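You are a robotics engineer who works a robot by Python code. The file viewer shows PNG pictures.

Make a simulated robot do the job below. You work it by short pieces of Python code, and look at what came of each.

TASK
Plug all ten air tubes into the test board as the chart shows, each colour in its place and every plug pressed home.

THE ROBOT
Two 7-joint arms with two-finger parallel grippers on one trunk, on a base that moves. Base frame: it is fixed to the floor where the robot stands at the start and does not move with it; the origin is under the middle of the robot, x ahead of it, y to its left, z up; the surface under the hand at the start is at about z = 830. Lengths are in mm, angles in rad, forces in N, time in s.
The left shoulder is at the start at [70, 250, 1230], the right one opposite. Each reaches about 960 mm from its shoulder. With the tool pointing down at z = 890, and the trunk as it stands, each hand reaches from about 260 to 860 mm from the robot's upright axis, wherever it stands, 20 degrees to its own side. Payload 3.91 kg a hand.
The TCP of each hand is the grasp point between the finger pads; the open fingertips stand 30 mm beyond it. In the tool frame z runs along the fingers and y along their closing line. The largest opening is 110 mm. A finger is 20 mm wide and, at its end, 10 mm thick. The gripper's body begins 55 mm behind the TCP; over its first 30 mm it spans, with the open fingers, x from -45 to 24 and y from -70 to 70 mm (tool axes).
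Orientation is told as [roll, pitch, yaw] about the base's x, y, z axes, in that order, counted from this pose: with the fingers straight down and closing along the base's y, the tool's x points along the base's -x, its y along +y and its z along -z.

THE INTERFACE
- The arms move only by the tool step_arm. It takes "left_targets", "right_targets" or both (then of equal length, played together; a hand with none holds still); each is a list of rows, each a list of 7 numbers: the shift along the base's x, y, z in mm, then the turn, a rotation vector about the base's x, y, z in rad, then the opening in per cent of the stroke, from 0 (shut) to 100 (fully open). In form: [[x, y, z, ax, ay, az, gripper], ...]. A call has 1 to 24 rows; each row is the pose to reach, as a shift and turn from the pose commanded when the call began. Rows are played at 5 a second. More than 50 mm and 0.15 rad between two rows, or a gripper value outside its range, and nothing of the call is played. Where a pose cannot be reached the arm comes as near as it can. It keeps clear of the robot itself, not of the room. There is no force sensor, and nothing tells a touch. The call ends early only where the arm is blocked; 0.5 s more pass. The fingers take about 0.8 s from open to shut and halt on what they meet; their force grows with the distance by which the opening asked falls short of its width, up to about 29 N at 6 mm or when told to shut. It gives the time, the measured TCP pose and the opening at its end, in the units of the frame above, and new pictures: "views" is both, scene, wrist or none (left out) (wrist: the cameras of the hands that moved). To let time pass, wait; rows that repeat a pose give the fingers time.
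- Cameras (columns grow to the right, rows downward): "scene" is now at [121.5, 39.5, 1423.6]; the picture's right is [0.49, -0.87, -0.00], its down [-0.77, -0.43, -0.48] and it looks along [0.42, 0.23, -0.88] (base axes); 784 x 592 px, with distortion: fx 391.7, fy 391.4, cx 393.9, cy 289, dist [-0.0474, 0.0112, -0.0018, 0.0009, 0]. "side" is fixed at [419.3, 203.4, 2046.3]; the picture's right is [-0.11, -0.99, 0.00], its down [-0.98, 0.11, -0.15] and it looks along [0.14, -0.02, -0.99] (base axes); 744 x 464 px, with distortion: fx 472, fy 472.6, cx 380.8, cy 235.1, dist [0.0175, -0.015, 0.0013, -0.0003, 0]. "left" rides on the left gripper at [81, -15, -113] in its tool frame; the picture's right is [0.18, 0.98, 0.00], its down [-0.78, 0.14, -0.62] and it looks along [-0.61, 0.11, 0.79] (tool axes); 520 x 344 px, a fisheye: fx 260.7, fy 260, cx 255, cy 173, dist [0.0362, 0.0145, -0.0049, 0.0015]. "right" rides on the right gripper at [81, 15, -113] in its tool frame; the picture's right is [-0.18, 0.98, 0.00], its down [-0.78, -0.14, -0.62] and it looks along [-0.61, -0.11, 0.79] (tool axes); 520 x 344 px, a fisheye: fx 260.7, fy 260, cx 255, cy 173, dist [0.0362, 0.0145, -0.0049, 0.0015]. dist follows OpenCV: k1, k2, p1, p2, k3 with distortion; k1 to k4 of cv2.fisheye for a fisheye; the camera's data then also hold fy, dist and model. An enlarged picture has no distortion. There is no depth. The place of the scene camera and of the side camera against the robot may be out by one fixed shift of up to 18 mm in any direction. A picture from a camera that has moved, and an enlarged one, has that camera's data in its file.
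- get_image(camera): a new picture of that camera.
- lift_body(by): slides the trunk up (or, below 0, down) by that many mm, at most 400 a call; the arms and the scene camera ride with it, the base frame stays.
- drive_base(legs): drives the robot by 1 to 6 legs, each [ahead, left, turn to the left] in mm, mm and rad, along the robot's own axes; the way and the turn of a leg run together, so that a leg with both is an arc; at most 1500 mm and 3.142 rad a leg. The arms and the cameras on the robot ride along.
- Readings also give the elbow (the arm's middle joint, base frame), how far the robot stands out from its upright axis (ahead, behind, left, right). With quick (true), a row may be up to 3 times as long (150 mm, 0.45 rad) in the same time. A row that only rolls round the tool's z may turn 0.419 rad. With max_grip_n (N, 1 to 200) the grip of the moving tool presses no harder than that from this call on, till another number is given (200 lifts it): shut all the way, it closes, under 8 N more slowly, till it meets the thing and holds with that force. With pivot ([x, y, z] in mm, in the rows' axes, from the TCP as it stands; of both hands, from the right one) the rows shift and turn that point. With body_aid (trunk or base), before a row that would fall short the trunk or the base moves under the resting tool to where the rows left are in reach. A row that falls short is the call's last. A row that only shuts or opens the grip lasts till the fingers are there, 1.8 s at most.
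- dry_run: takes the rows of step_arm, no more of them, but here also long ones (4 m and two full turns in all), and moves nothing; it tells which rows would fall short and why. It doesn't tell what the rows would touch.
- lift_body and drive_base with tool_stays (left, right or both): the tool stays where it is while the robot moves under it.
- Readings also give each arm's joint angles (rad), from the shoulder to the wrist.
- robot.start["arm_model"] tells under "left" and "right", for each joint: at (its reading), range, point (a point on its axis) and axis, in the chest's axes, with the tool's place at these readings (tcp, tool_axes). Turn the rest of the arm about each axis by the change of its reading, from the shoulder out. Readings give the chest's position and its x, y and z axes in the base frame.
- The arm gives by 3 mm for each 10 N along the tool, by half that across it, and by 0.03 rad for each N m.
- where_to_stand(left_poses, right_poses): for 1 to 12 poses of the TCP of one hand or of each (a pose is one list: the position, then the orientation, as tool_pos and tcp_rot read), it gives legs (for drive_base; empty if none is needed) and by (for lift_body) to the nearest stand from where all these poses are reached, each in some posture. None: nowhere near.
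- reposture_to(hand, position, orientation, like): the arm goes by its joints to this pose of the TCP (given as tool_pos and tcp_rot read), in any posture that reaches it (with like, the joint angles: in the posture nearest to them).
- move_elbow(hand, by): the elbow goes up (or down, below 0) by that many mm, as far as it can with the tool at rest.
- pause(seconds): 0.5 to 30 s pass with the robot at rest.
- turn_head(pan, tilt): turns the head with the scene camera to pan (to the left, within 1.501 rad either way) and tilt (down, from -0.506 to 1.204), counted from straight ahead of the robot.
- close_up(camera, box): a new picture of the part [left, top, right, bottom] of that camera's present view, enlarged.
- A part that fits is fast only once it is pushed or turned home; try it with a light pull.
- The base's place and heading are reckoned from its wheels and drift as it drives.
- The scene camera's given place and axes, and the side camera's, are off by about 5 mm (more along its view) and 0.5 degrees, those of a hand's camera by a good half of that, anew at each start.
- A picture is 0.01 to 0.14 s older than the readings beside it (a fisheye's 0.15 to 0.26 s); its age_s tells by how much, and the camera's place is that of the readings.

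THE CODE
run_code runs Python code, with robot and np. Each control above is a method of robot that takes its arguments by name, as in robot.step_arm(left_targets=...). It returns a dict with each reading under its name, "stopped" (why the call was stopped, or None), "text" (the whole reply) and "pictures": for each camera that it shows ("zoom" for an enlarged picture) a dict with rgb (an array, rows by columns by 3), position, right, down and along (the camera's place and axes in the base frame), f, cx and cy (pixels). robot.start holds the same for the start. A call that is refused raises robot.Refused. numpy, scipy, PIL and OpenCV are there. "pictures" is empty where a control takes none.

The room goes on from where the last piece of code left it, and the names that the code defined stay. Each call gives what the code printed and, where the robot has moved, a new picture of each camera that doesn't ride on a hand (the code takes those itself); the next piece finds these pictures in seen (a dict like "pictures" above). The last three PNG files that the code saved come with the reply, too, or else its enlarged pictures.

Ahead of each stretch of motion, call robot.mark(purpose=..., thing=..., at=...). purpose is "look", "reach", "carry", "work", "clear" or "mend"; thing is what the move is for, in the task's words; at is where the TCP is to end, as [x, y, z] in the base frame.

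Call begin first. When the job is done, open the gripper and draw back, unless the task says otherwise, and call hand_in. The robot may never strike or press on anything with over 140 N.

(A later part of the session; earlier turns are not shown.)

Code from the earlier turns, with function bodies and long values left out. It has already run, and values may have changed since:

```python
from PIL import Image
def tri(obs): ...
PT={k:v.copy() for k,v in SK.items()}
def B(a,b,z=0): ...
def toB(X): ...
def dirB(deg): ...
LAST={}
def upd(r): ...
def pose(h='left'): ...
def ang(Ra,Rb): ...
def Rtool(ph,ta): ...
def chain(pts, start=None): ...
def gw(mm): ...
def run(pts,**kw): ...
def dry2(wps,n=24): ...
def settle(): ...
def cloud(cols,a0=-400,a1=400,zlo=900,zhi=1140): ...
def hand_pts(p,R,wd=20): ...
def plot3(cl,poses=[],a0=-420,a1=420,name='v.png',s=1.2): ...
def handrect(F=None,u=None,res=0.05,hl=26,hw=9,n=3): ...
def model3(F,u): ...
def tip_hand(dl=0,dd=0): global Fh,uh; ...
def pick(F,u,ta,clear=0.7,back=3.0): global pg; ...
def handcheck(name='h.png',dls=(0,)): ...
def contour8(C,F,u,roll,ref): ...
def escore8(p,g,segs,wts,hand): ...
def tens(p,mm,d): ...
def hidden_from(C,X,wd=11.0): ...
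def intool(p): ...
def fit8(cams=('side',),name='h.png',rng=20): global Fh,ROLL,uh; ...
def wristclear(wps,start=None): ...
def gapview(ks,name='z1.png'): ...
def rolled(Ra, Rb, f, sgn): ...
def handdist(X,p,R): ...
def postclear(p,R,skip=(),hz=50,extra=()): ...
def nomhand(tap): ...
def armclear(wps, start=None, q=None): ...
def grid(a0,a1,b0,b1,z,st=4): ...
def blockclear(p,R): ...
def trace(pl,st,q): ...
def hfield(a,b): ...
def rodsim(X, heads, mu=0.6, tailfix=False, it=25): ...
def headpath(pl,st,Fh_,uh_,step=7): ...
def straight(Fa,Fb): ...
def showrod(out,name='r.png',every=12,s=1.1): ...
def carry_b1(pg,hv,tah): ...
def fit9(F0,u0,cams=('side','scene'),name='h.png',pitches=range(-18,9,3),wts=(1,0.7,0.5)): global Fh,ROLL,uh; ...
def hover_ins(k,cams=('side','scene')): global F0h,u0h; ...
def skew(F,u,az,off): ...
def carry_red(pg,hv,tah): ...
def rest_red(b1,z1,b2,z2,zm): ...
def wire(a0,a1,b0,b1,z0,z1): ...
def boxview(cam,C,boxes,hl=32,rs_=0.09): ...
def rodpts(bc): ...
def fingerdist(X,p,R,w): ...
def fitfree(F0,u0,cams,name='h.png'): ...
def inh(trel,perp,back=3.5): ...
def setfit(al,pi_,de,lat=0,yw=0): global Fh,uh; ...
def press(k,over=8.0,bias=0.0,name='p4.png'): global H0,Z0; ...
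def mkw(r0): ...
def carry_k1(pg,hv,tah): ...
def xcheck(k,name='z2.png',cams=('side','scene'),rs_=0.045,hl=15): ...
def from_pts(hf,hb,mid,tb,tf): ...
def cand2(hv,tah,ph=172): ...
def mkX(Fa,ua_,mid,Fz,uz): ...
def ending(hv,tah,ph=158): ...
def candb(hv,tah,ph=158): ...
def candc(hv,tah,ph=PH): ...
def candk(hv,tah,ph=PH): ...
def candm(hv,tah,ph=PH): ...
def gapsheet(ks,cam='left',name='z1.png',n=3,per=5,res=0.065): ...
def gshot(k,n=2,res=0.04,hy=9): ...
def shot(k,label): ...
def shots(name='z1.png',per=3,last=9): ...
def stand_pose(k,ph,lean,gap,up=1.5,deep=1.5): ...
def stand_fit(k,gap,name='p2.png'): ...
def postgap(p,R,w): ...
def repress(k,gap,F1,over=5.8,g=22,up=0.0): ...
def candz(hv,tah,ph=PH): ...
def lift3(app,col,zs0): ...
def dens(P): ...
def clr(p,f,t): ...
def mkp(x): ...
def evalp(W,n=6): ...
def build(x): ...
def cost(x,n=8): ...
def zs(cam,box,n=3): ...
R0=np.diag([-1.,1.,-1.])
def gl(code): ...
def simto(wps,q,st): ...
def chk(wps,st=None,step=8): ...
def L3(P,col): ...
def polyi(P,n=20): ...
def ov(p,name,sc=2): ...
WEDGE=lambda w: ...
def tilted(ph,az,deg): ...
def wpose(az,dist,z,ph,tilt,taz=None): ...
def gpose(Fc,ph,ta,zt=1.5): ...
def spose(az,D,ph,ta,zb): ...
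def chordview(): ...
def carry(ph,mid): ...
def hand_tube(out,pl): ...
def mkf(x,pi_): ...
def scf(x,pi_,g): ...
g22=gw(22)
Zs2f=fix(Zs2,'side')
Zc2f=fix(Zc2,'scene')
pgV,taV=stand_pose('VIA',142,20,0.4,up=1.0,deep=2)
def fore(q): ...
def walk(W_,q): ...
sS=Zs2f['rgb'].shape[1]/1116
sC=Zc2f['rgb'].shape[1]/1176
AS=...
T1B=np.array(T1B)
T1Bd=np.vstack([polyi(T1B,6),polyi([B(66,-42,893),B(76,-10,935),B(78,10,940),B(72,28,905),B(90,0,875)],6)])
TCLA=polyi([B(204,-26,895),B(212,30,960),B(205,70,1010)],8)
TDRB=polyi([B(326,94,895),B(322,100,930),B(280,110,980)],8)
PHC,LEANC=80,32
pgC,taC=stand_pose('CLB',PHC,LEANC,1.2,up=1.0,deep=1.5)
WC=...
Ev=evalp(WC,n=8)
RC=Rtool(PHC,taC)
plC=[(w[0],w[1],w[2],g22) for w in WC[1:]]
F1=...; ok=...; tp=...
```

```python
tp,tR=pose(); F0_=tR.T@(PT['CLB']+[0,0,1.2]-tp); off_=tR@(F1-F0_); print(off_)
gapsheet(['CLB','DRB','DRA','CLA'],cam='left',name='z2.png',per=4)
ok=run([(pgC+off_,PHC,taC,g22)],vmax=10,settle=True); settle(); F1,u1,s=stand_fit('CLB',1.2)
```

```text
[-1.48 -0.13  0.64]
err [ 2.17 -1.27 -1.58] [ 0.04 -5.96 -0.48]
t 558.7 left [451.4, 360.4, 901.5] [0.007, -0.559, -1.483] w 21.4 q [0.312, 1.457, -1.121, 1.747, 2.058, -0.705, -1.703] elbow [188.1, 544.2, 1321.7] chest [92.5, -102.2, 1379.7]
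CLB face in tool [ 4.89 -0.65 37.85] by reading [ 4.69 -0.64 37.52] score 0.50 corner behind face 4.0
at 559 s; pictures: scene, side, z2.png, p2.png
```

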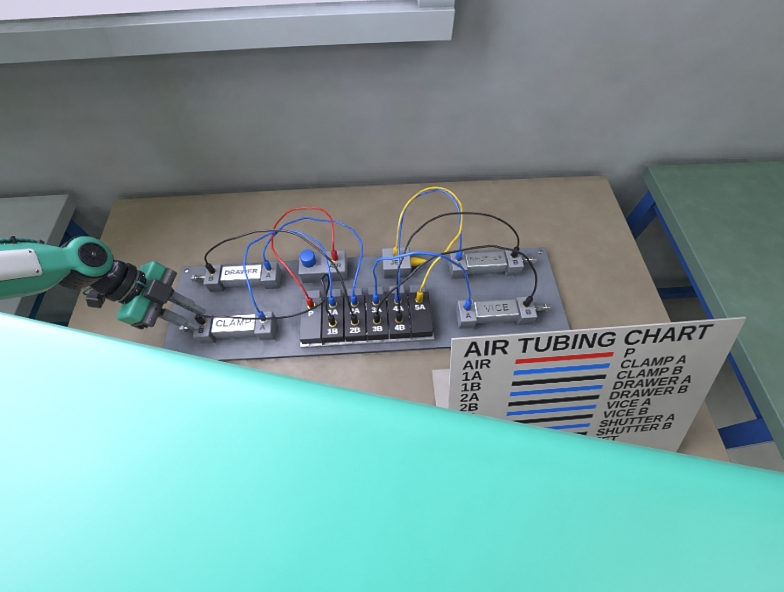

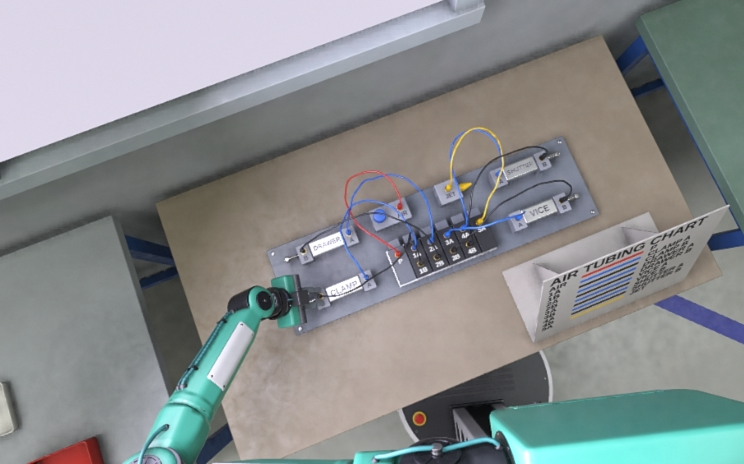

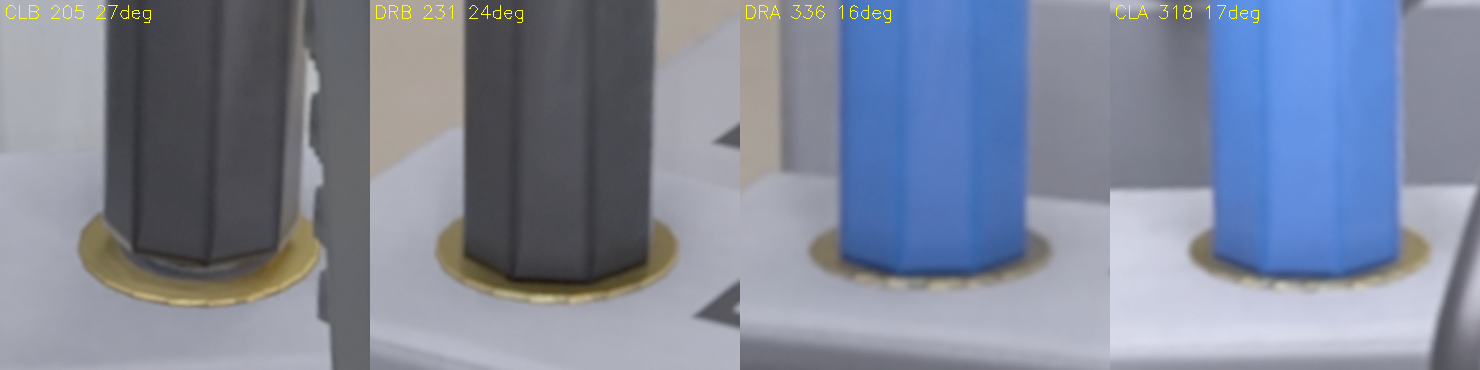

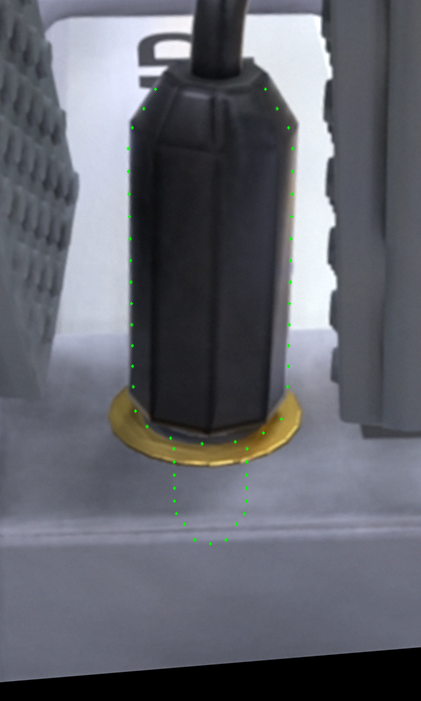

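```python
print(repress('CLB',1.4,F1,over=6.0,g=22,up=0.6))
```

```text
t 559.8 left [450.8, 360.5, 904.1] [0.005, -0.559, -1.483] w 11.7 q [0.312, 1.459, -1.119, 1.751, 2.056, -0.705, -1.7] elbow [188.1, 544.2, 1321.7] chest [92.7, -102.1, 1379.7]
t 560.7 left [450.3, 361.9, 902.2] [0.001, -0.567, -1.484] w 11.7 q [0.309, 1.452, -1.117, 1.735, 2.073, -0.712, -1.719] elbow [189.2, 542.8, 1321.7] chest [91.9, -103.4, 1380.5]
t 561.3 left [450.4, 361.7, 902.3] [0.0, -0.562, -1.482] w 11.7 q [0.309, 1.456, -1.117, 1.745, 2.061, -0.709, -1.705] elbow [187.9, 542.6, 1326.1] chest [92.8, -102.8, 1379.6]
t 561.9 left [450.5, 361.7, 902.4] [0.003, -0.56, -1.481] w 21.4 q [0.309, 1.456, -1.117, 1.747, 2.056, -0.707, -1.702] elbow [187.9, 542.6, 1326.1] chest [92.8, -103.1, 1379.9]
True
at 562 s; pictures: scene, side, z1.png
```

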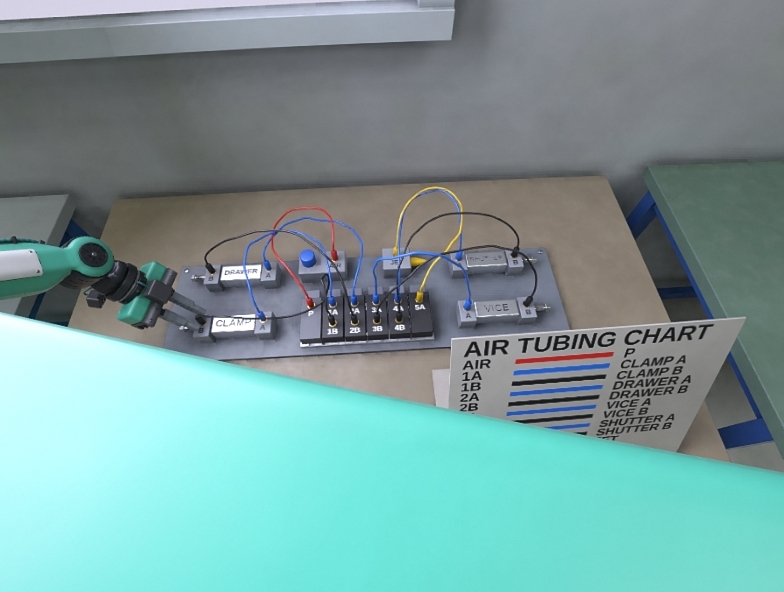

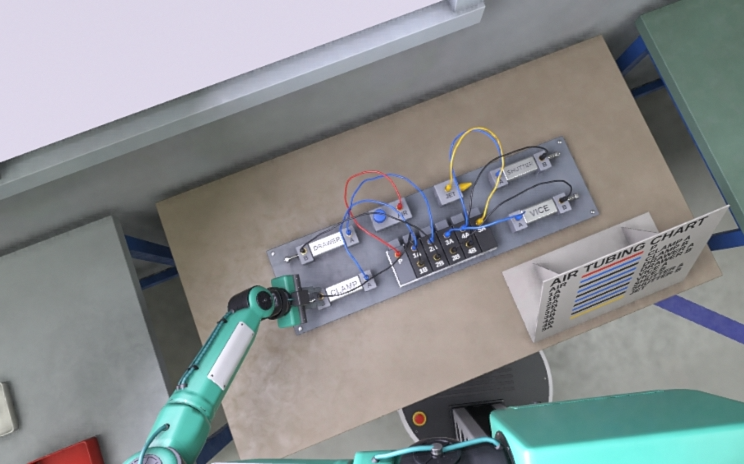

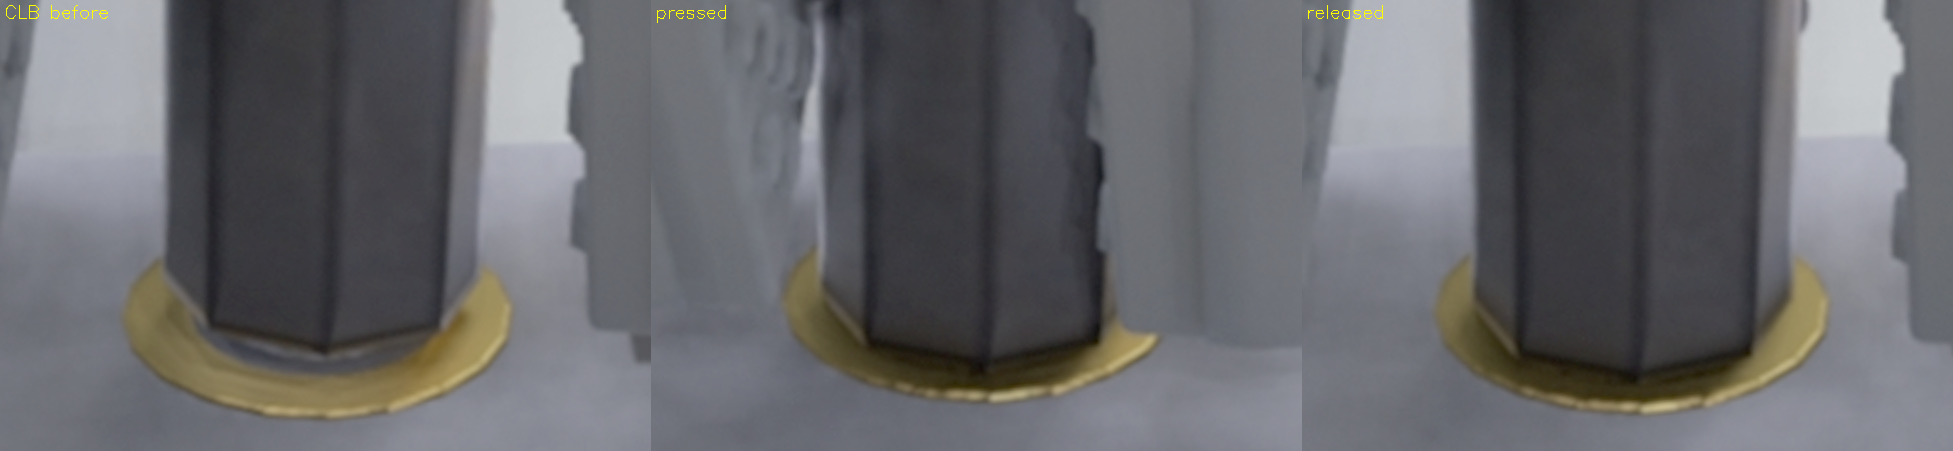

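```python
assert np.allclose(R0,np.diag([-1,1,-1]))
tp,tR=pose()
pl=[(tp+34*dirB(PHC)+[0,0,12],PHC,taC,g22),(tp+75*dirB(PHC+6)+[0,0,45],PHC+4,taC+4,gw(70)),(B(470,-75,1010),95,-15,100.)]
walk([(tp,PHC,taC)]+[p[:3] for p in pl],np.array(LAST['left_joint angles'])); d_=dry2(chain(pl)); print(d_)
if 'every row' in d_:
    robot.mark(purpose='clear',thing='the test board, all tubes plugged',at=list(map(float,pl[-1][0])))
    ok=run(pl,vmax=28); upd(robot.pause(seconds=1.0)); print(ok,toB(pose()[0]),LAST['left_gripper_width'],LAST['right_gripper_width'])
    gapsheet(['AIR','P','1A','CLA','1B','CLB','2A','DRA','2B','DRB','3A','VIA','3B','VIB','4A','SHA','4B','SHB','5A','JET'],cam='scene',name='z1.png',n=3,res=0.075)
    Image.fromarray(zs('scene',[160,170,580,380])['rgb']).resize((1568,1182),Image.LANCZOS).save('z2.png')
    Zb=zs('side',[520,190,740,350]); Image.fromarray(Zb['rgb']).resize((Zb['rgb'].shape[1]*2,Zb['rgb'].shape[0]*2),Image.LANCZOS).save('z3.png')
```

```text
[377. -17. 914.] (626, array([ 589., -237., 1337.]), array([ 476.,    0., 1076.])) margin 0.70 j5
[418. -18. 947.] (654, array([ 596., -250., 1382.]), array([ 507.,   -9., 1115.])) margin 0.67 j5
[ 470.  -75. 1010.] (659, array([ 585., -280., 1498.]), array([ 519.,  -79., 1194.])) margin 0.54 j4
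every row is in reach
err [-0.61  0.38  0.6 ] [-0.41 -5.29 -4.69]
t 564.6 left [366.6, 470.6, 1010.6] [0.005, -0.264, -1.223] w 109.9 q [0.262, 1.923, -1.197, 1.993, 2.035, -0.522, -1.463] elbow [137.0, 528.1, 1495.9] chest [92.8, -103.2, 1379.3]
True [ 470.47  -75.29 1010.2 ] 109.9 110.0
at 566 s; pictures: scene, side, z1.png, z2.png, z3.png
```

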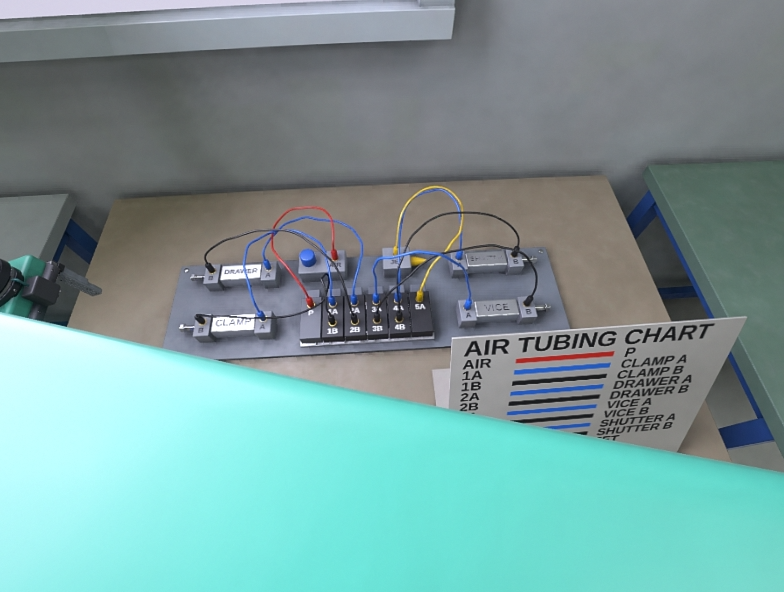

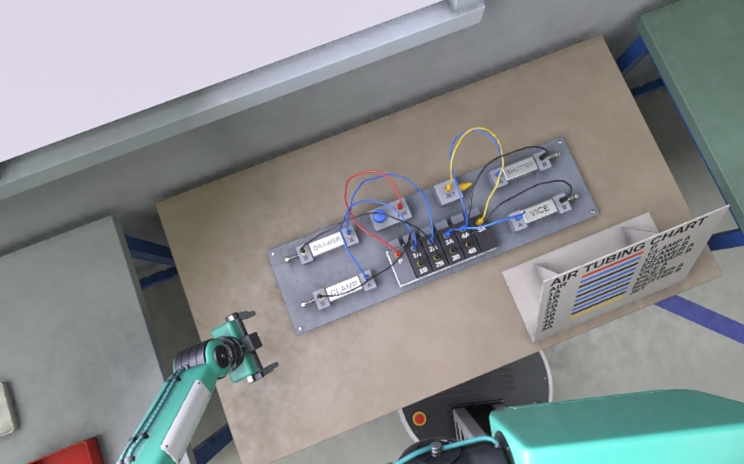

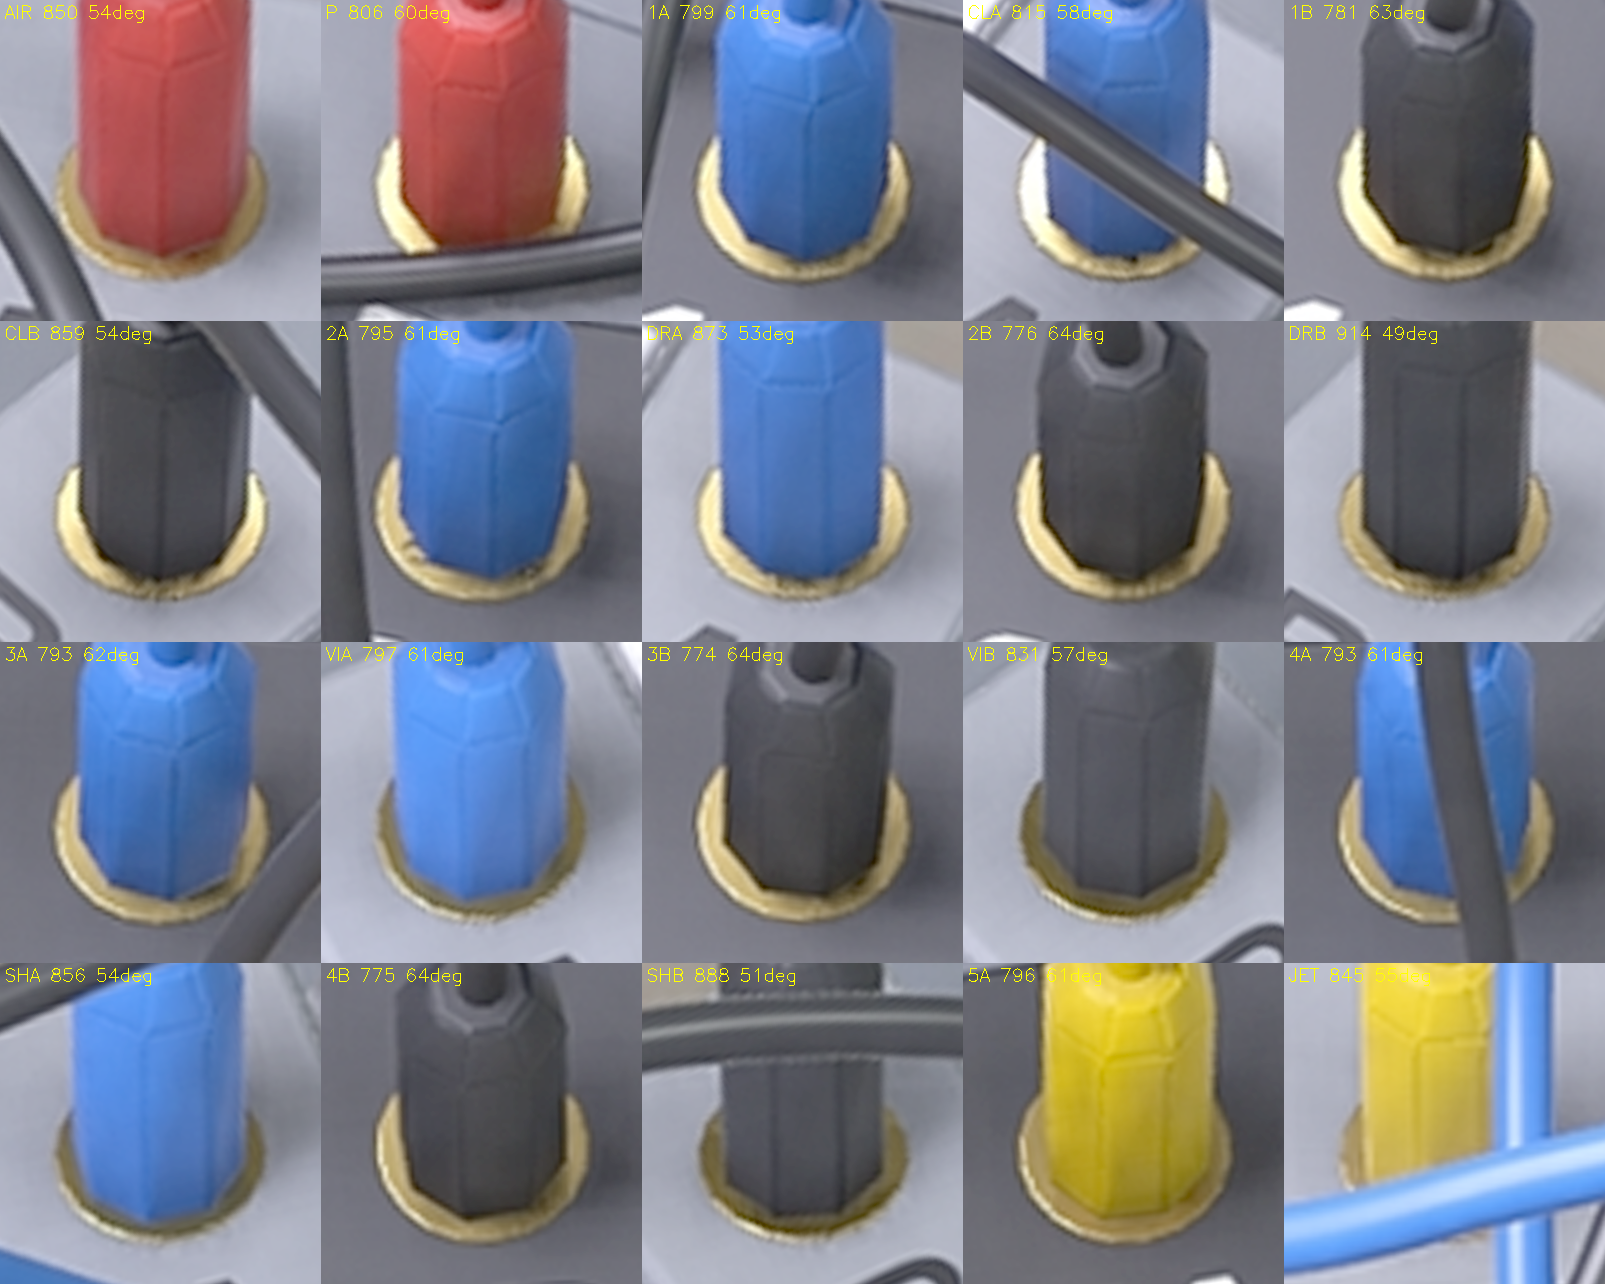

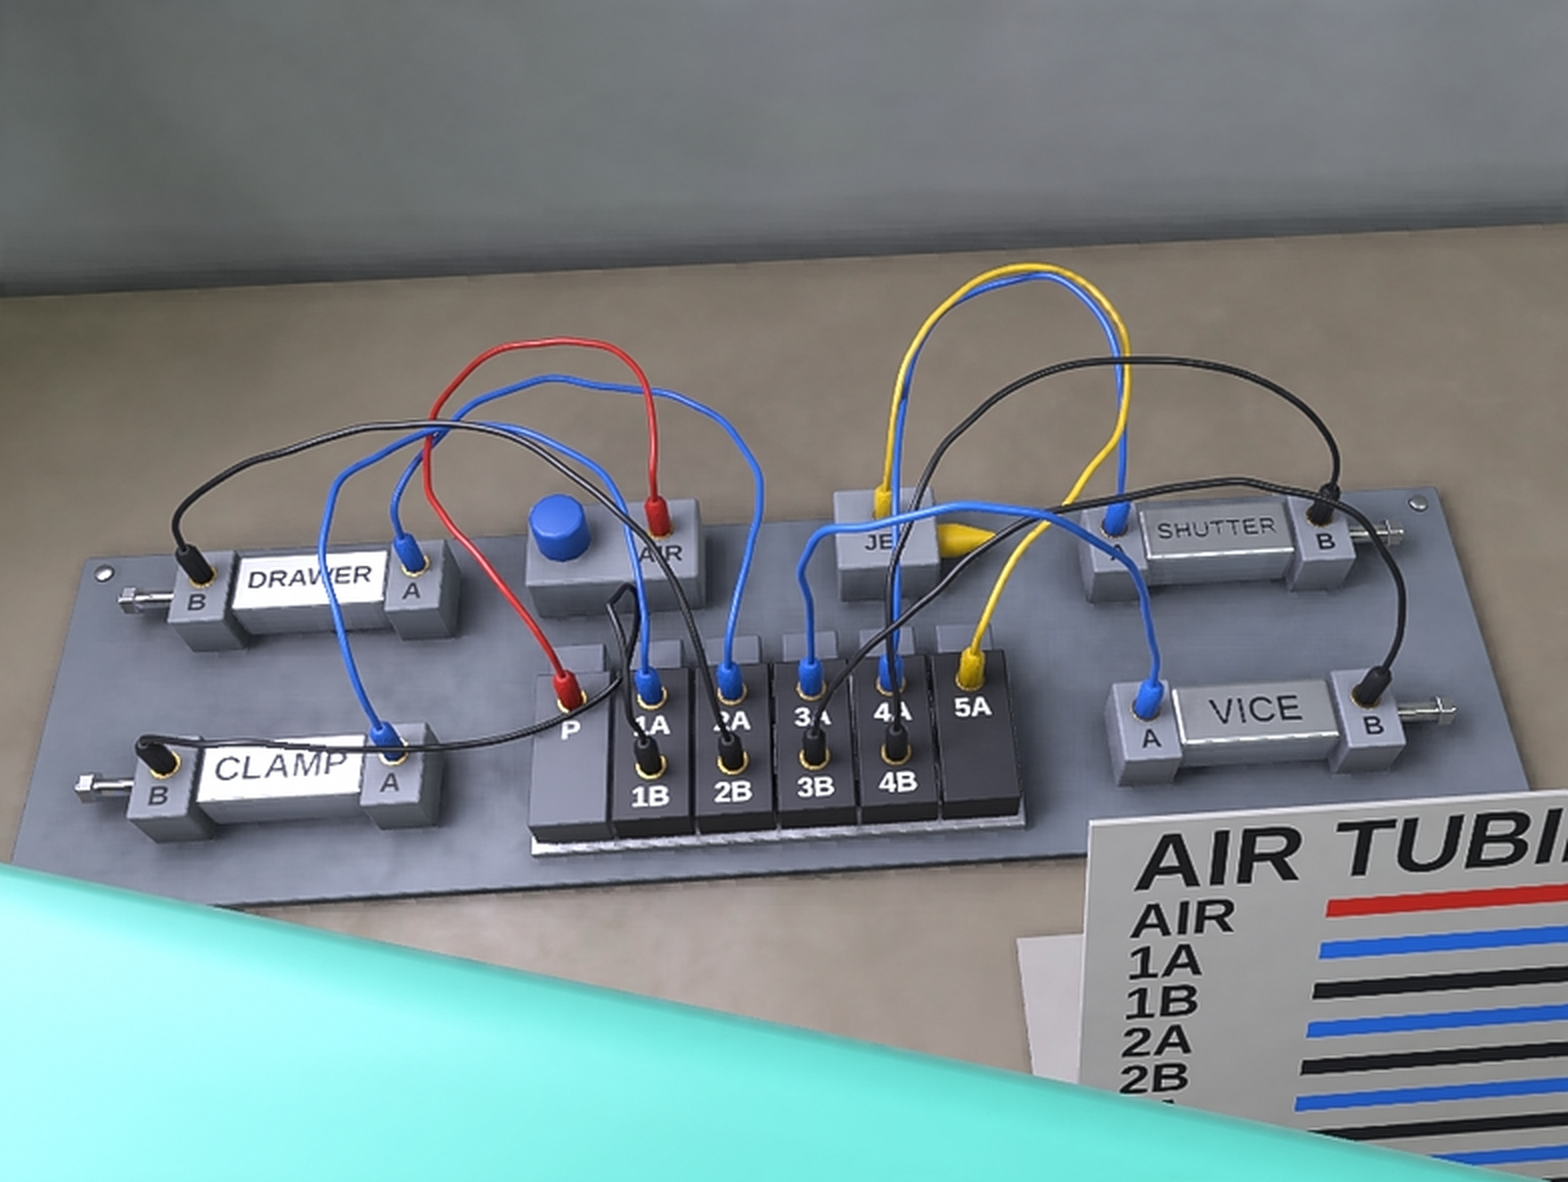

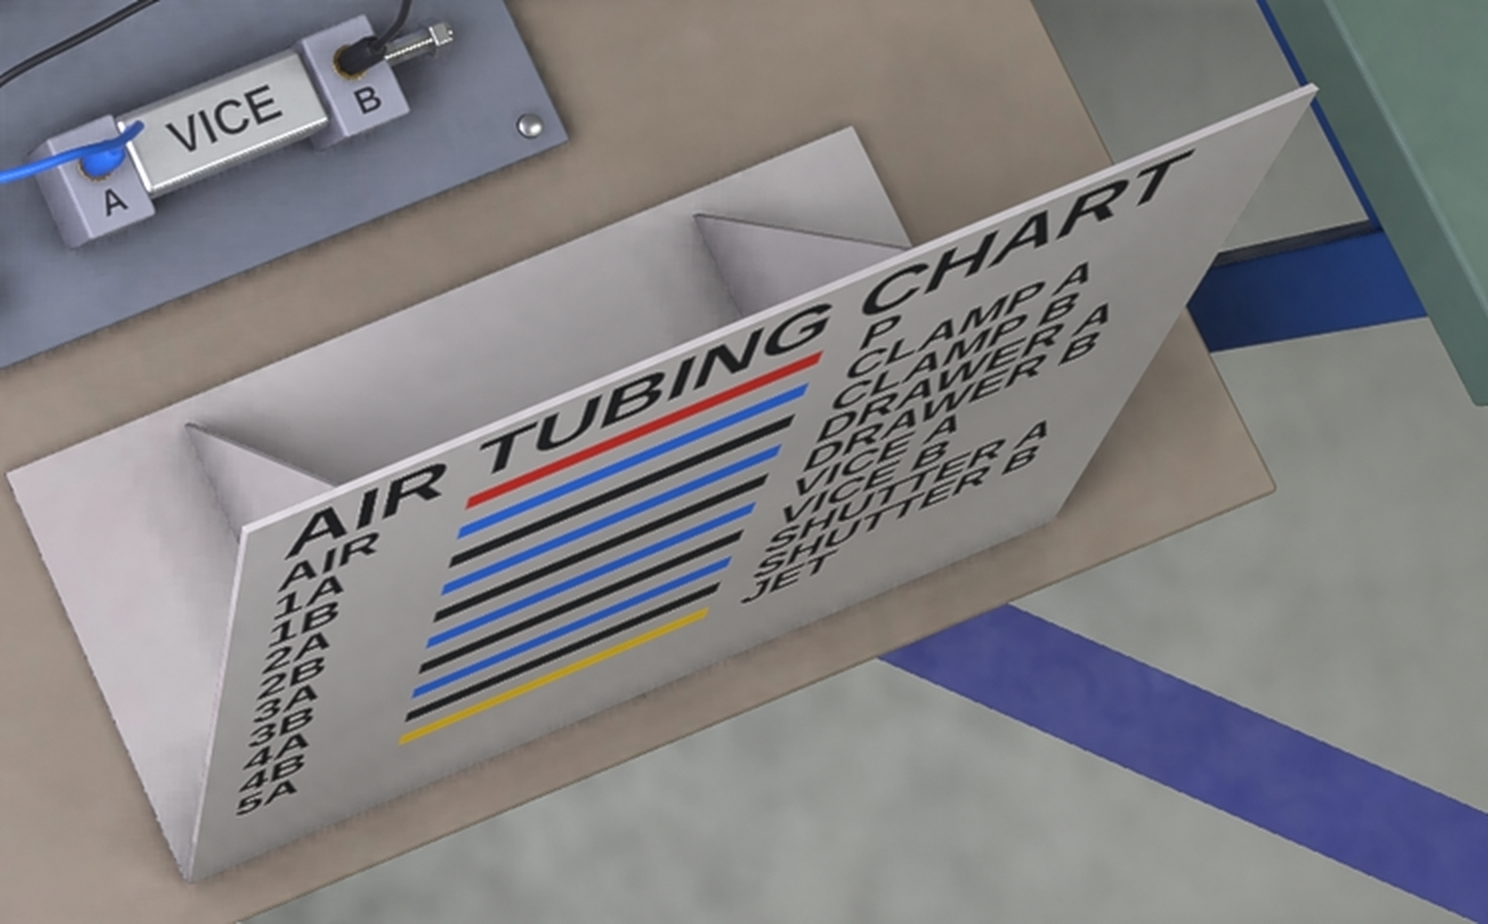

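Request:
hand_in()

```text
Handed in.
```

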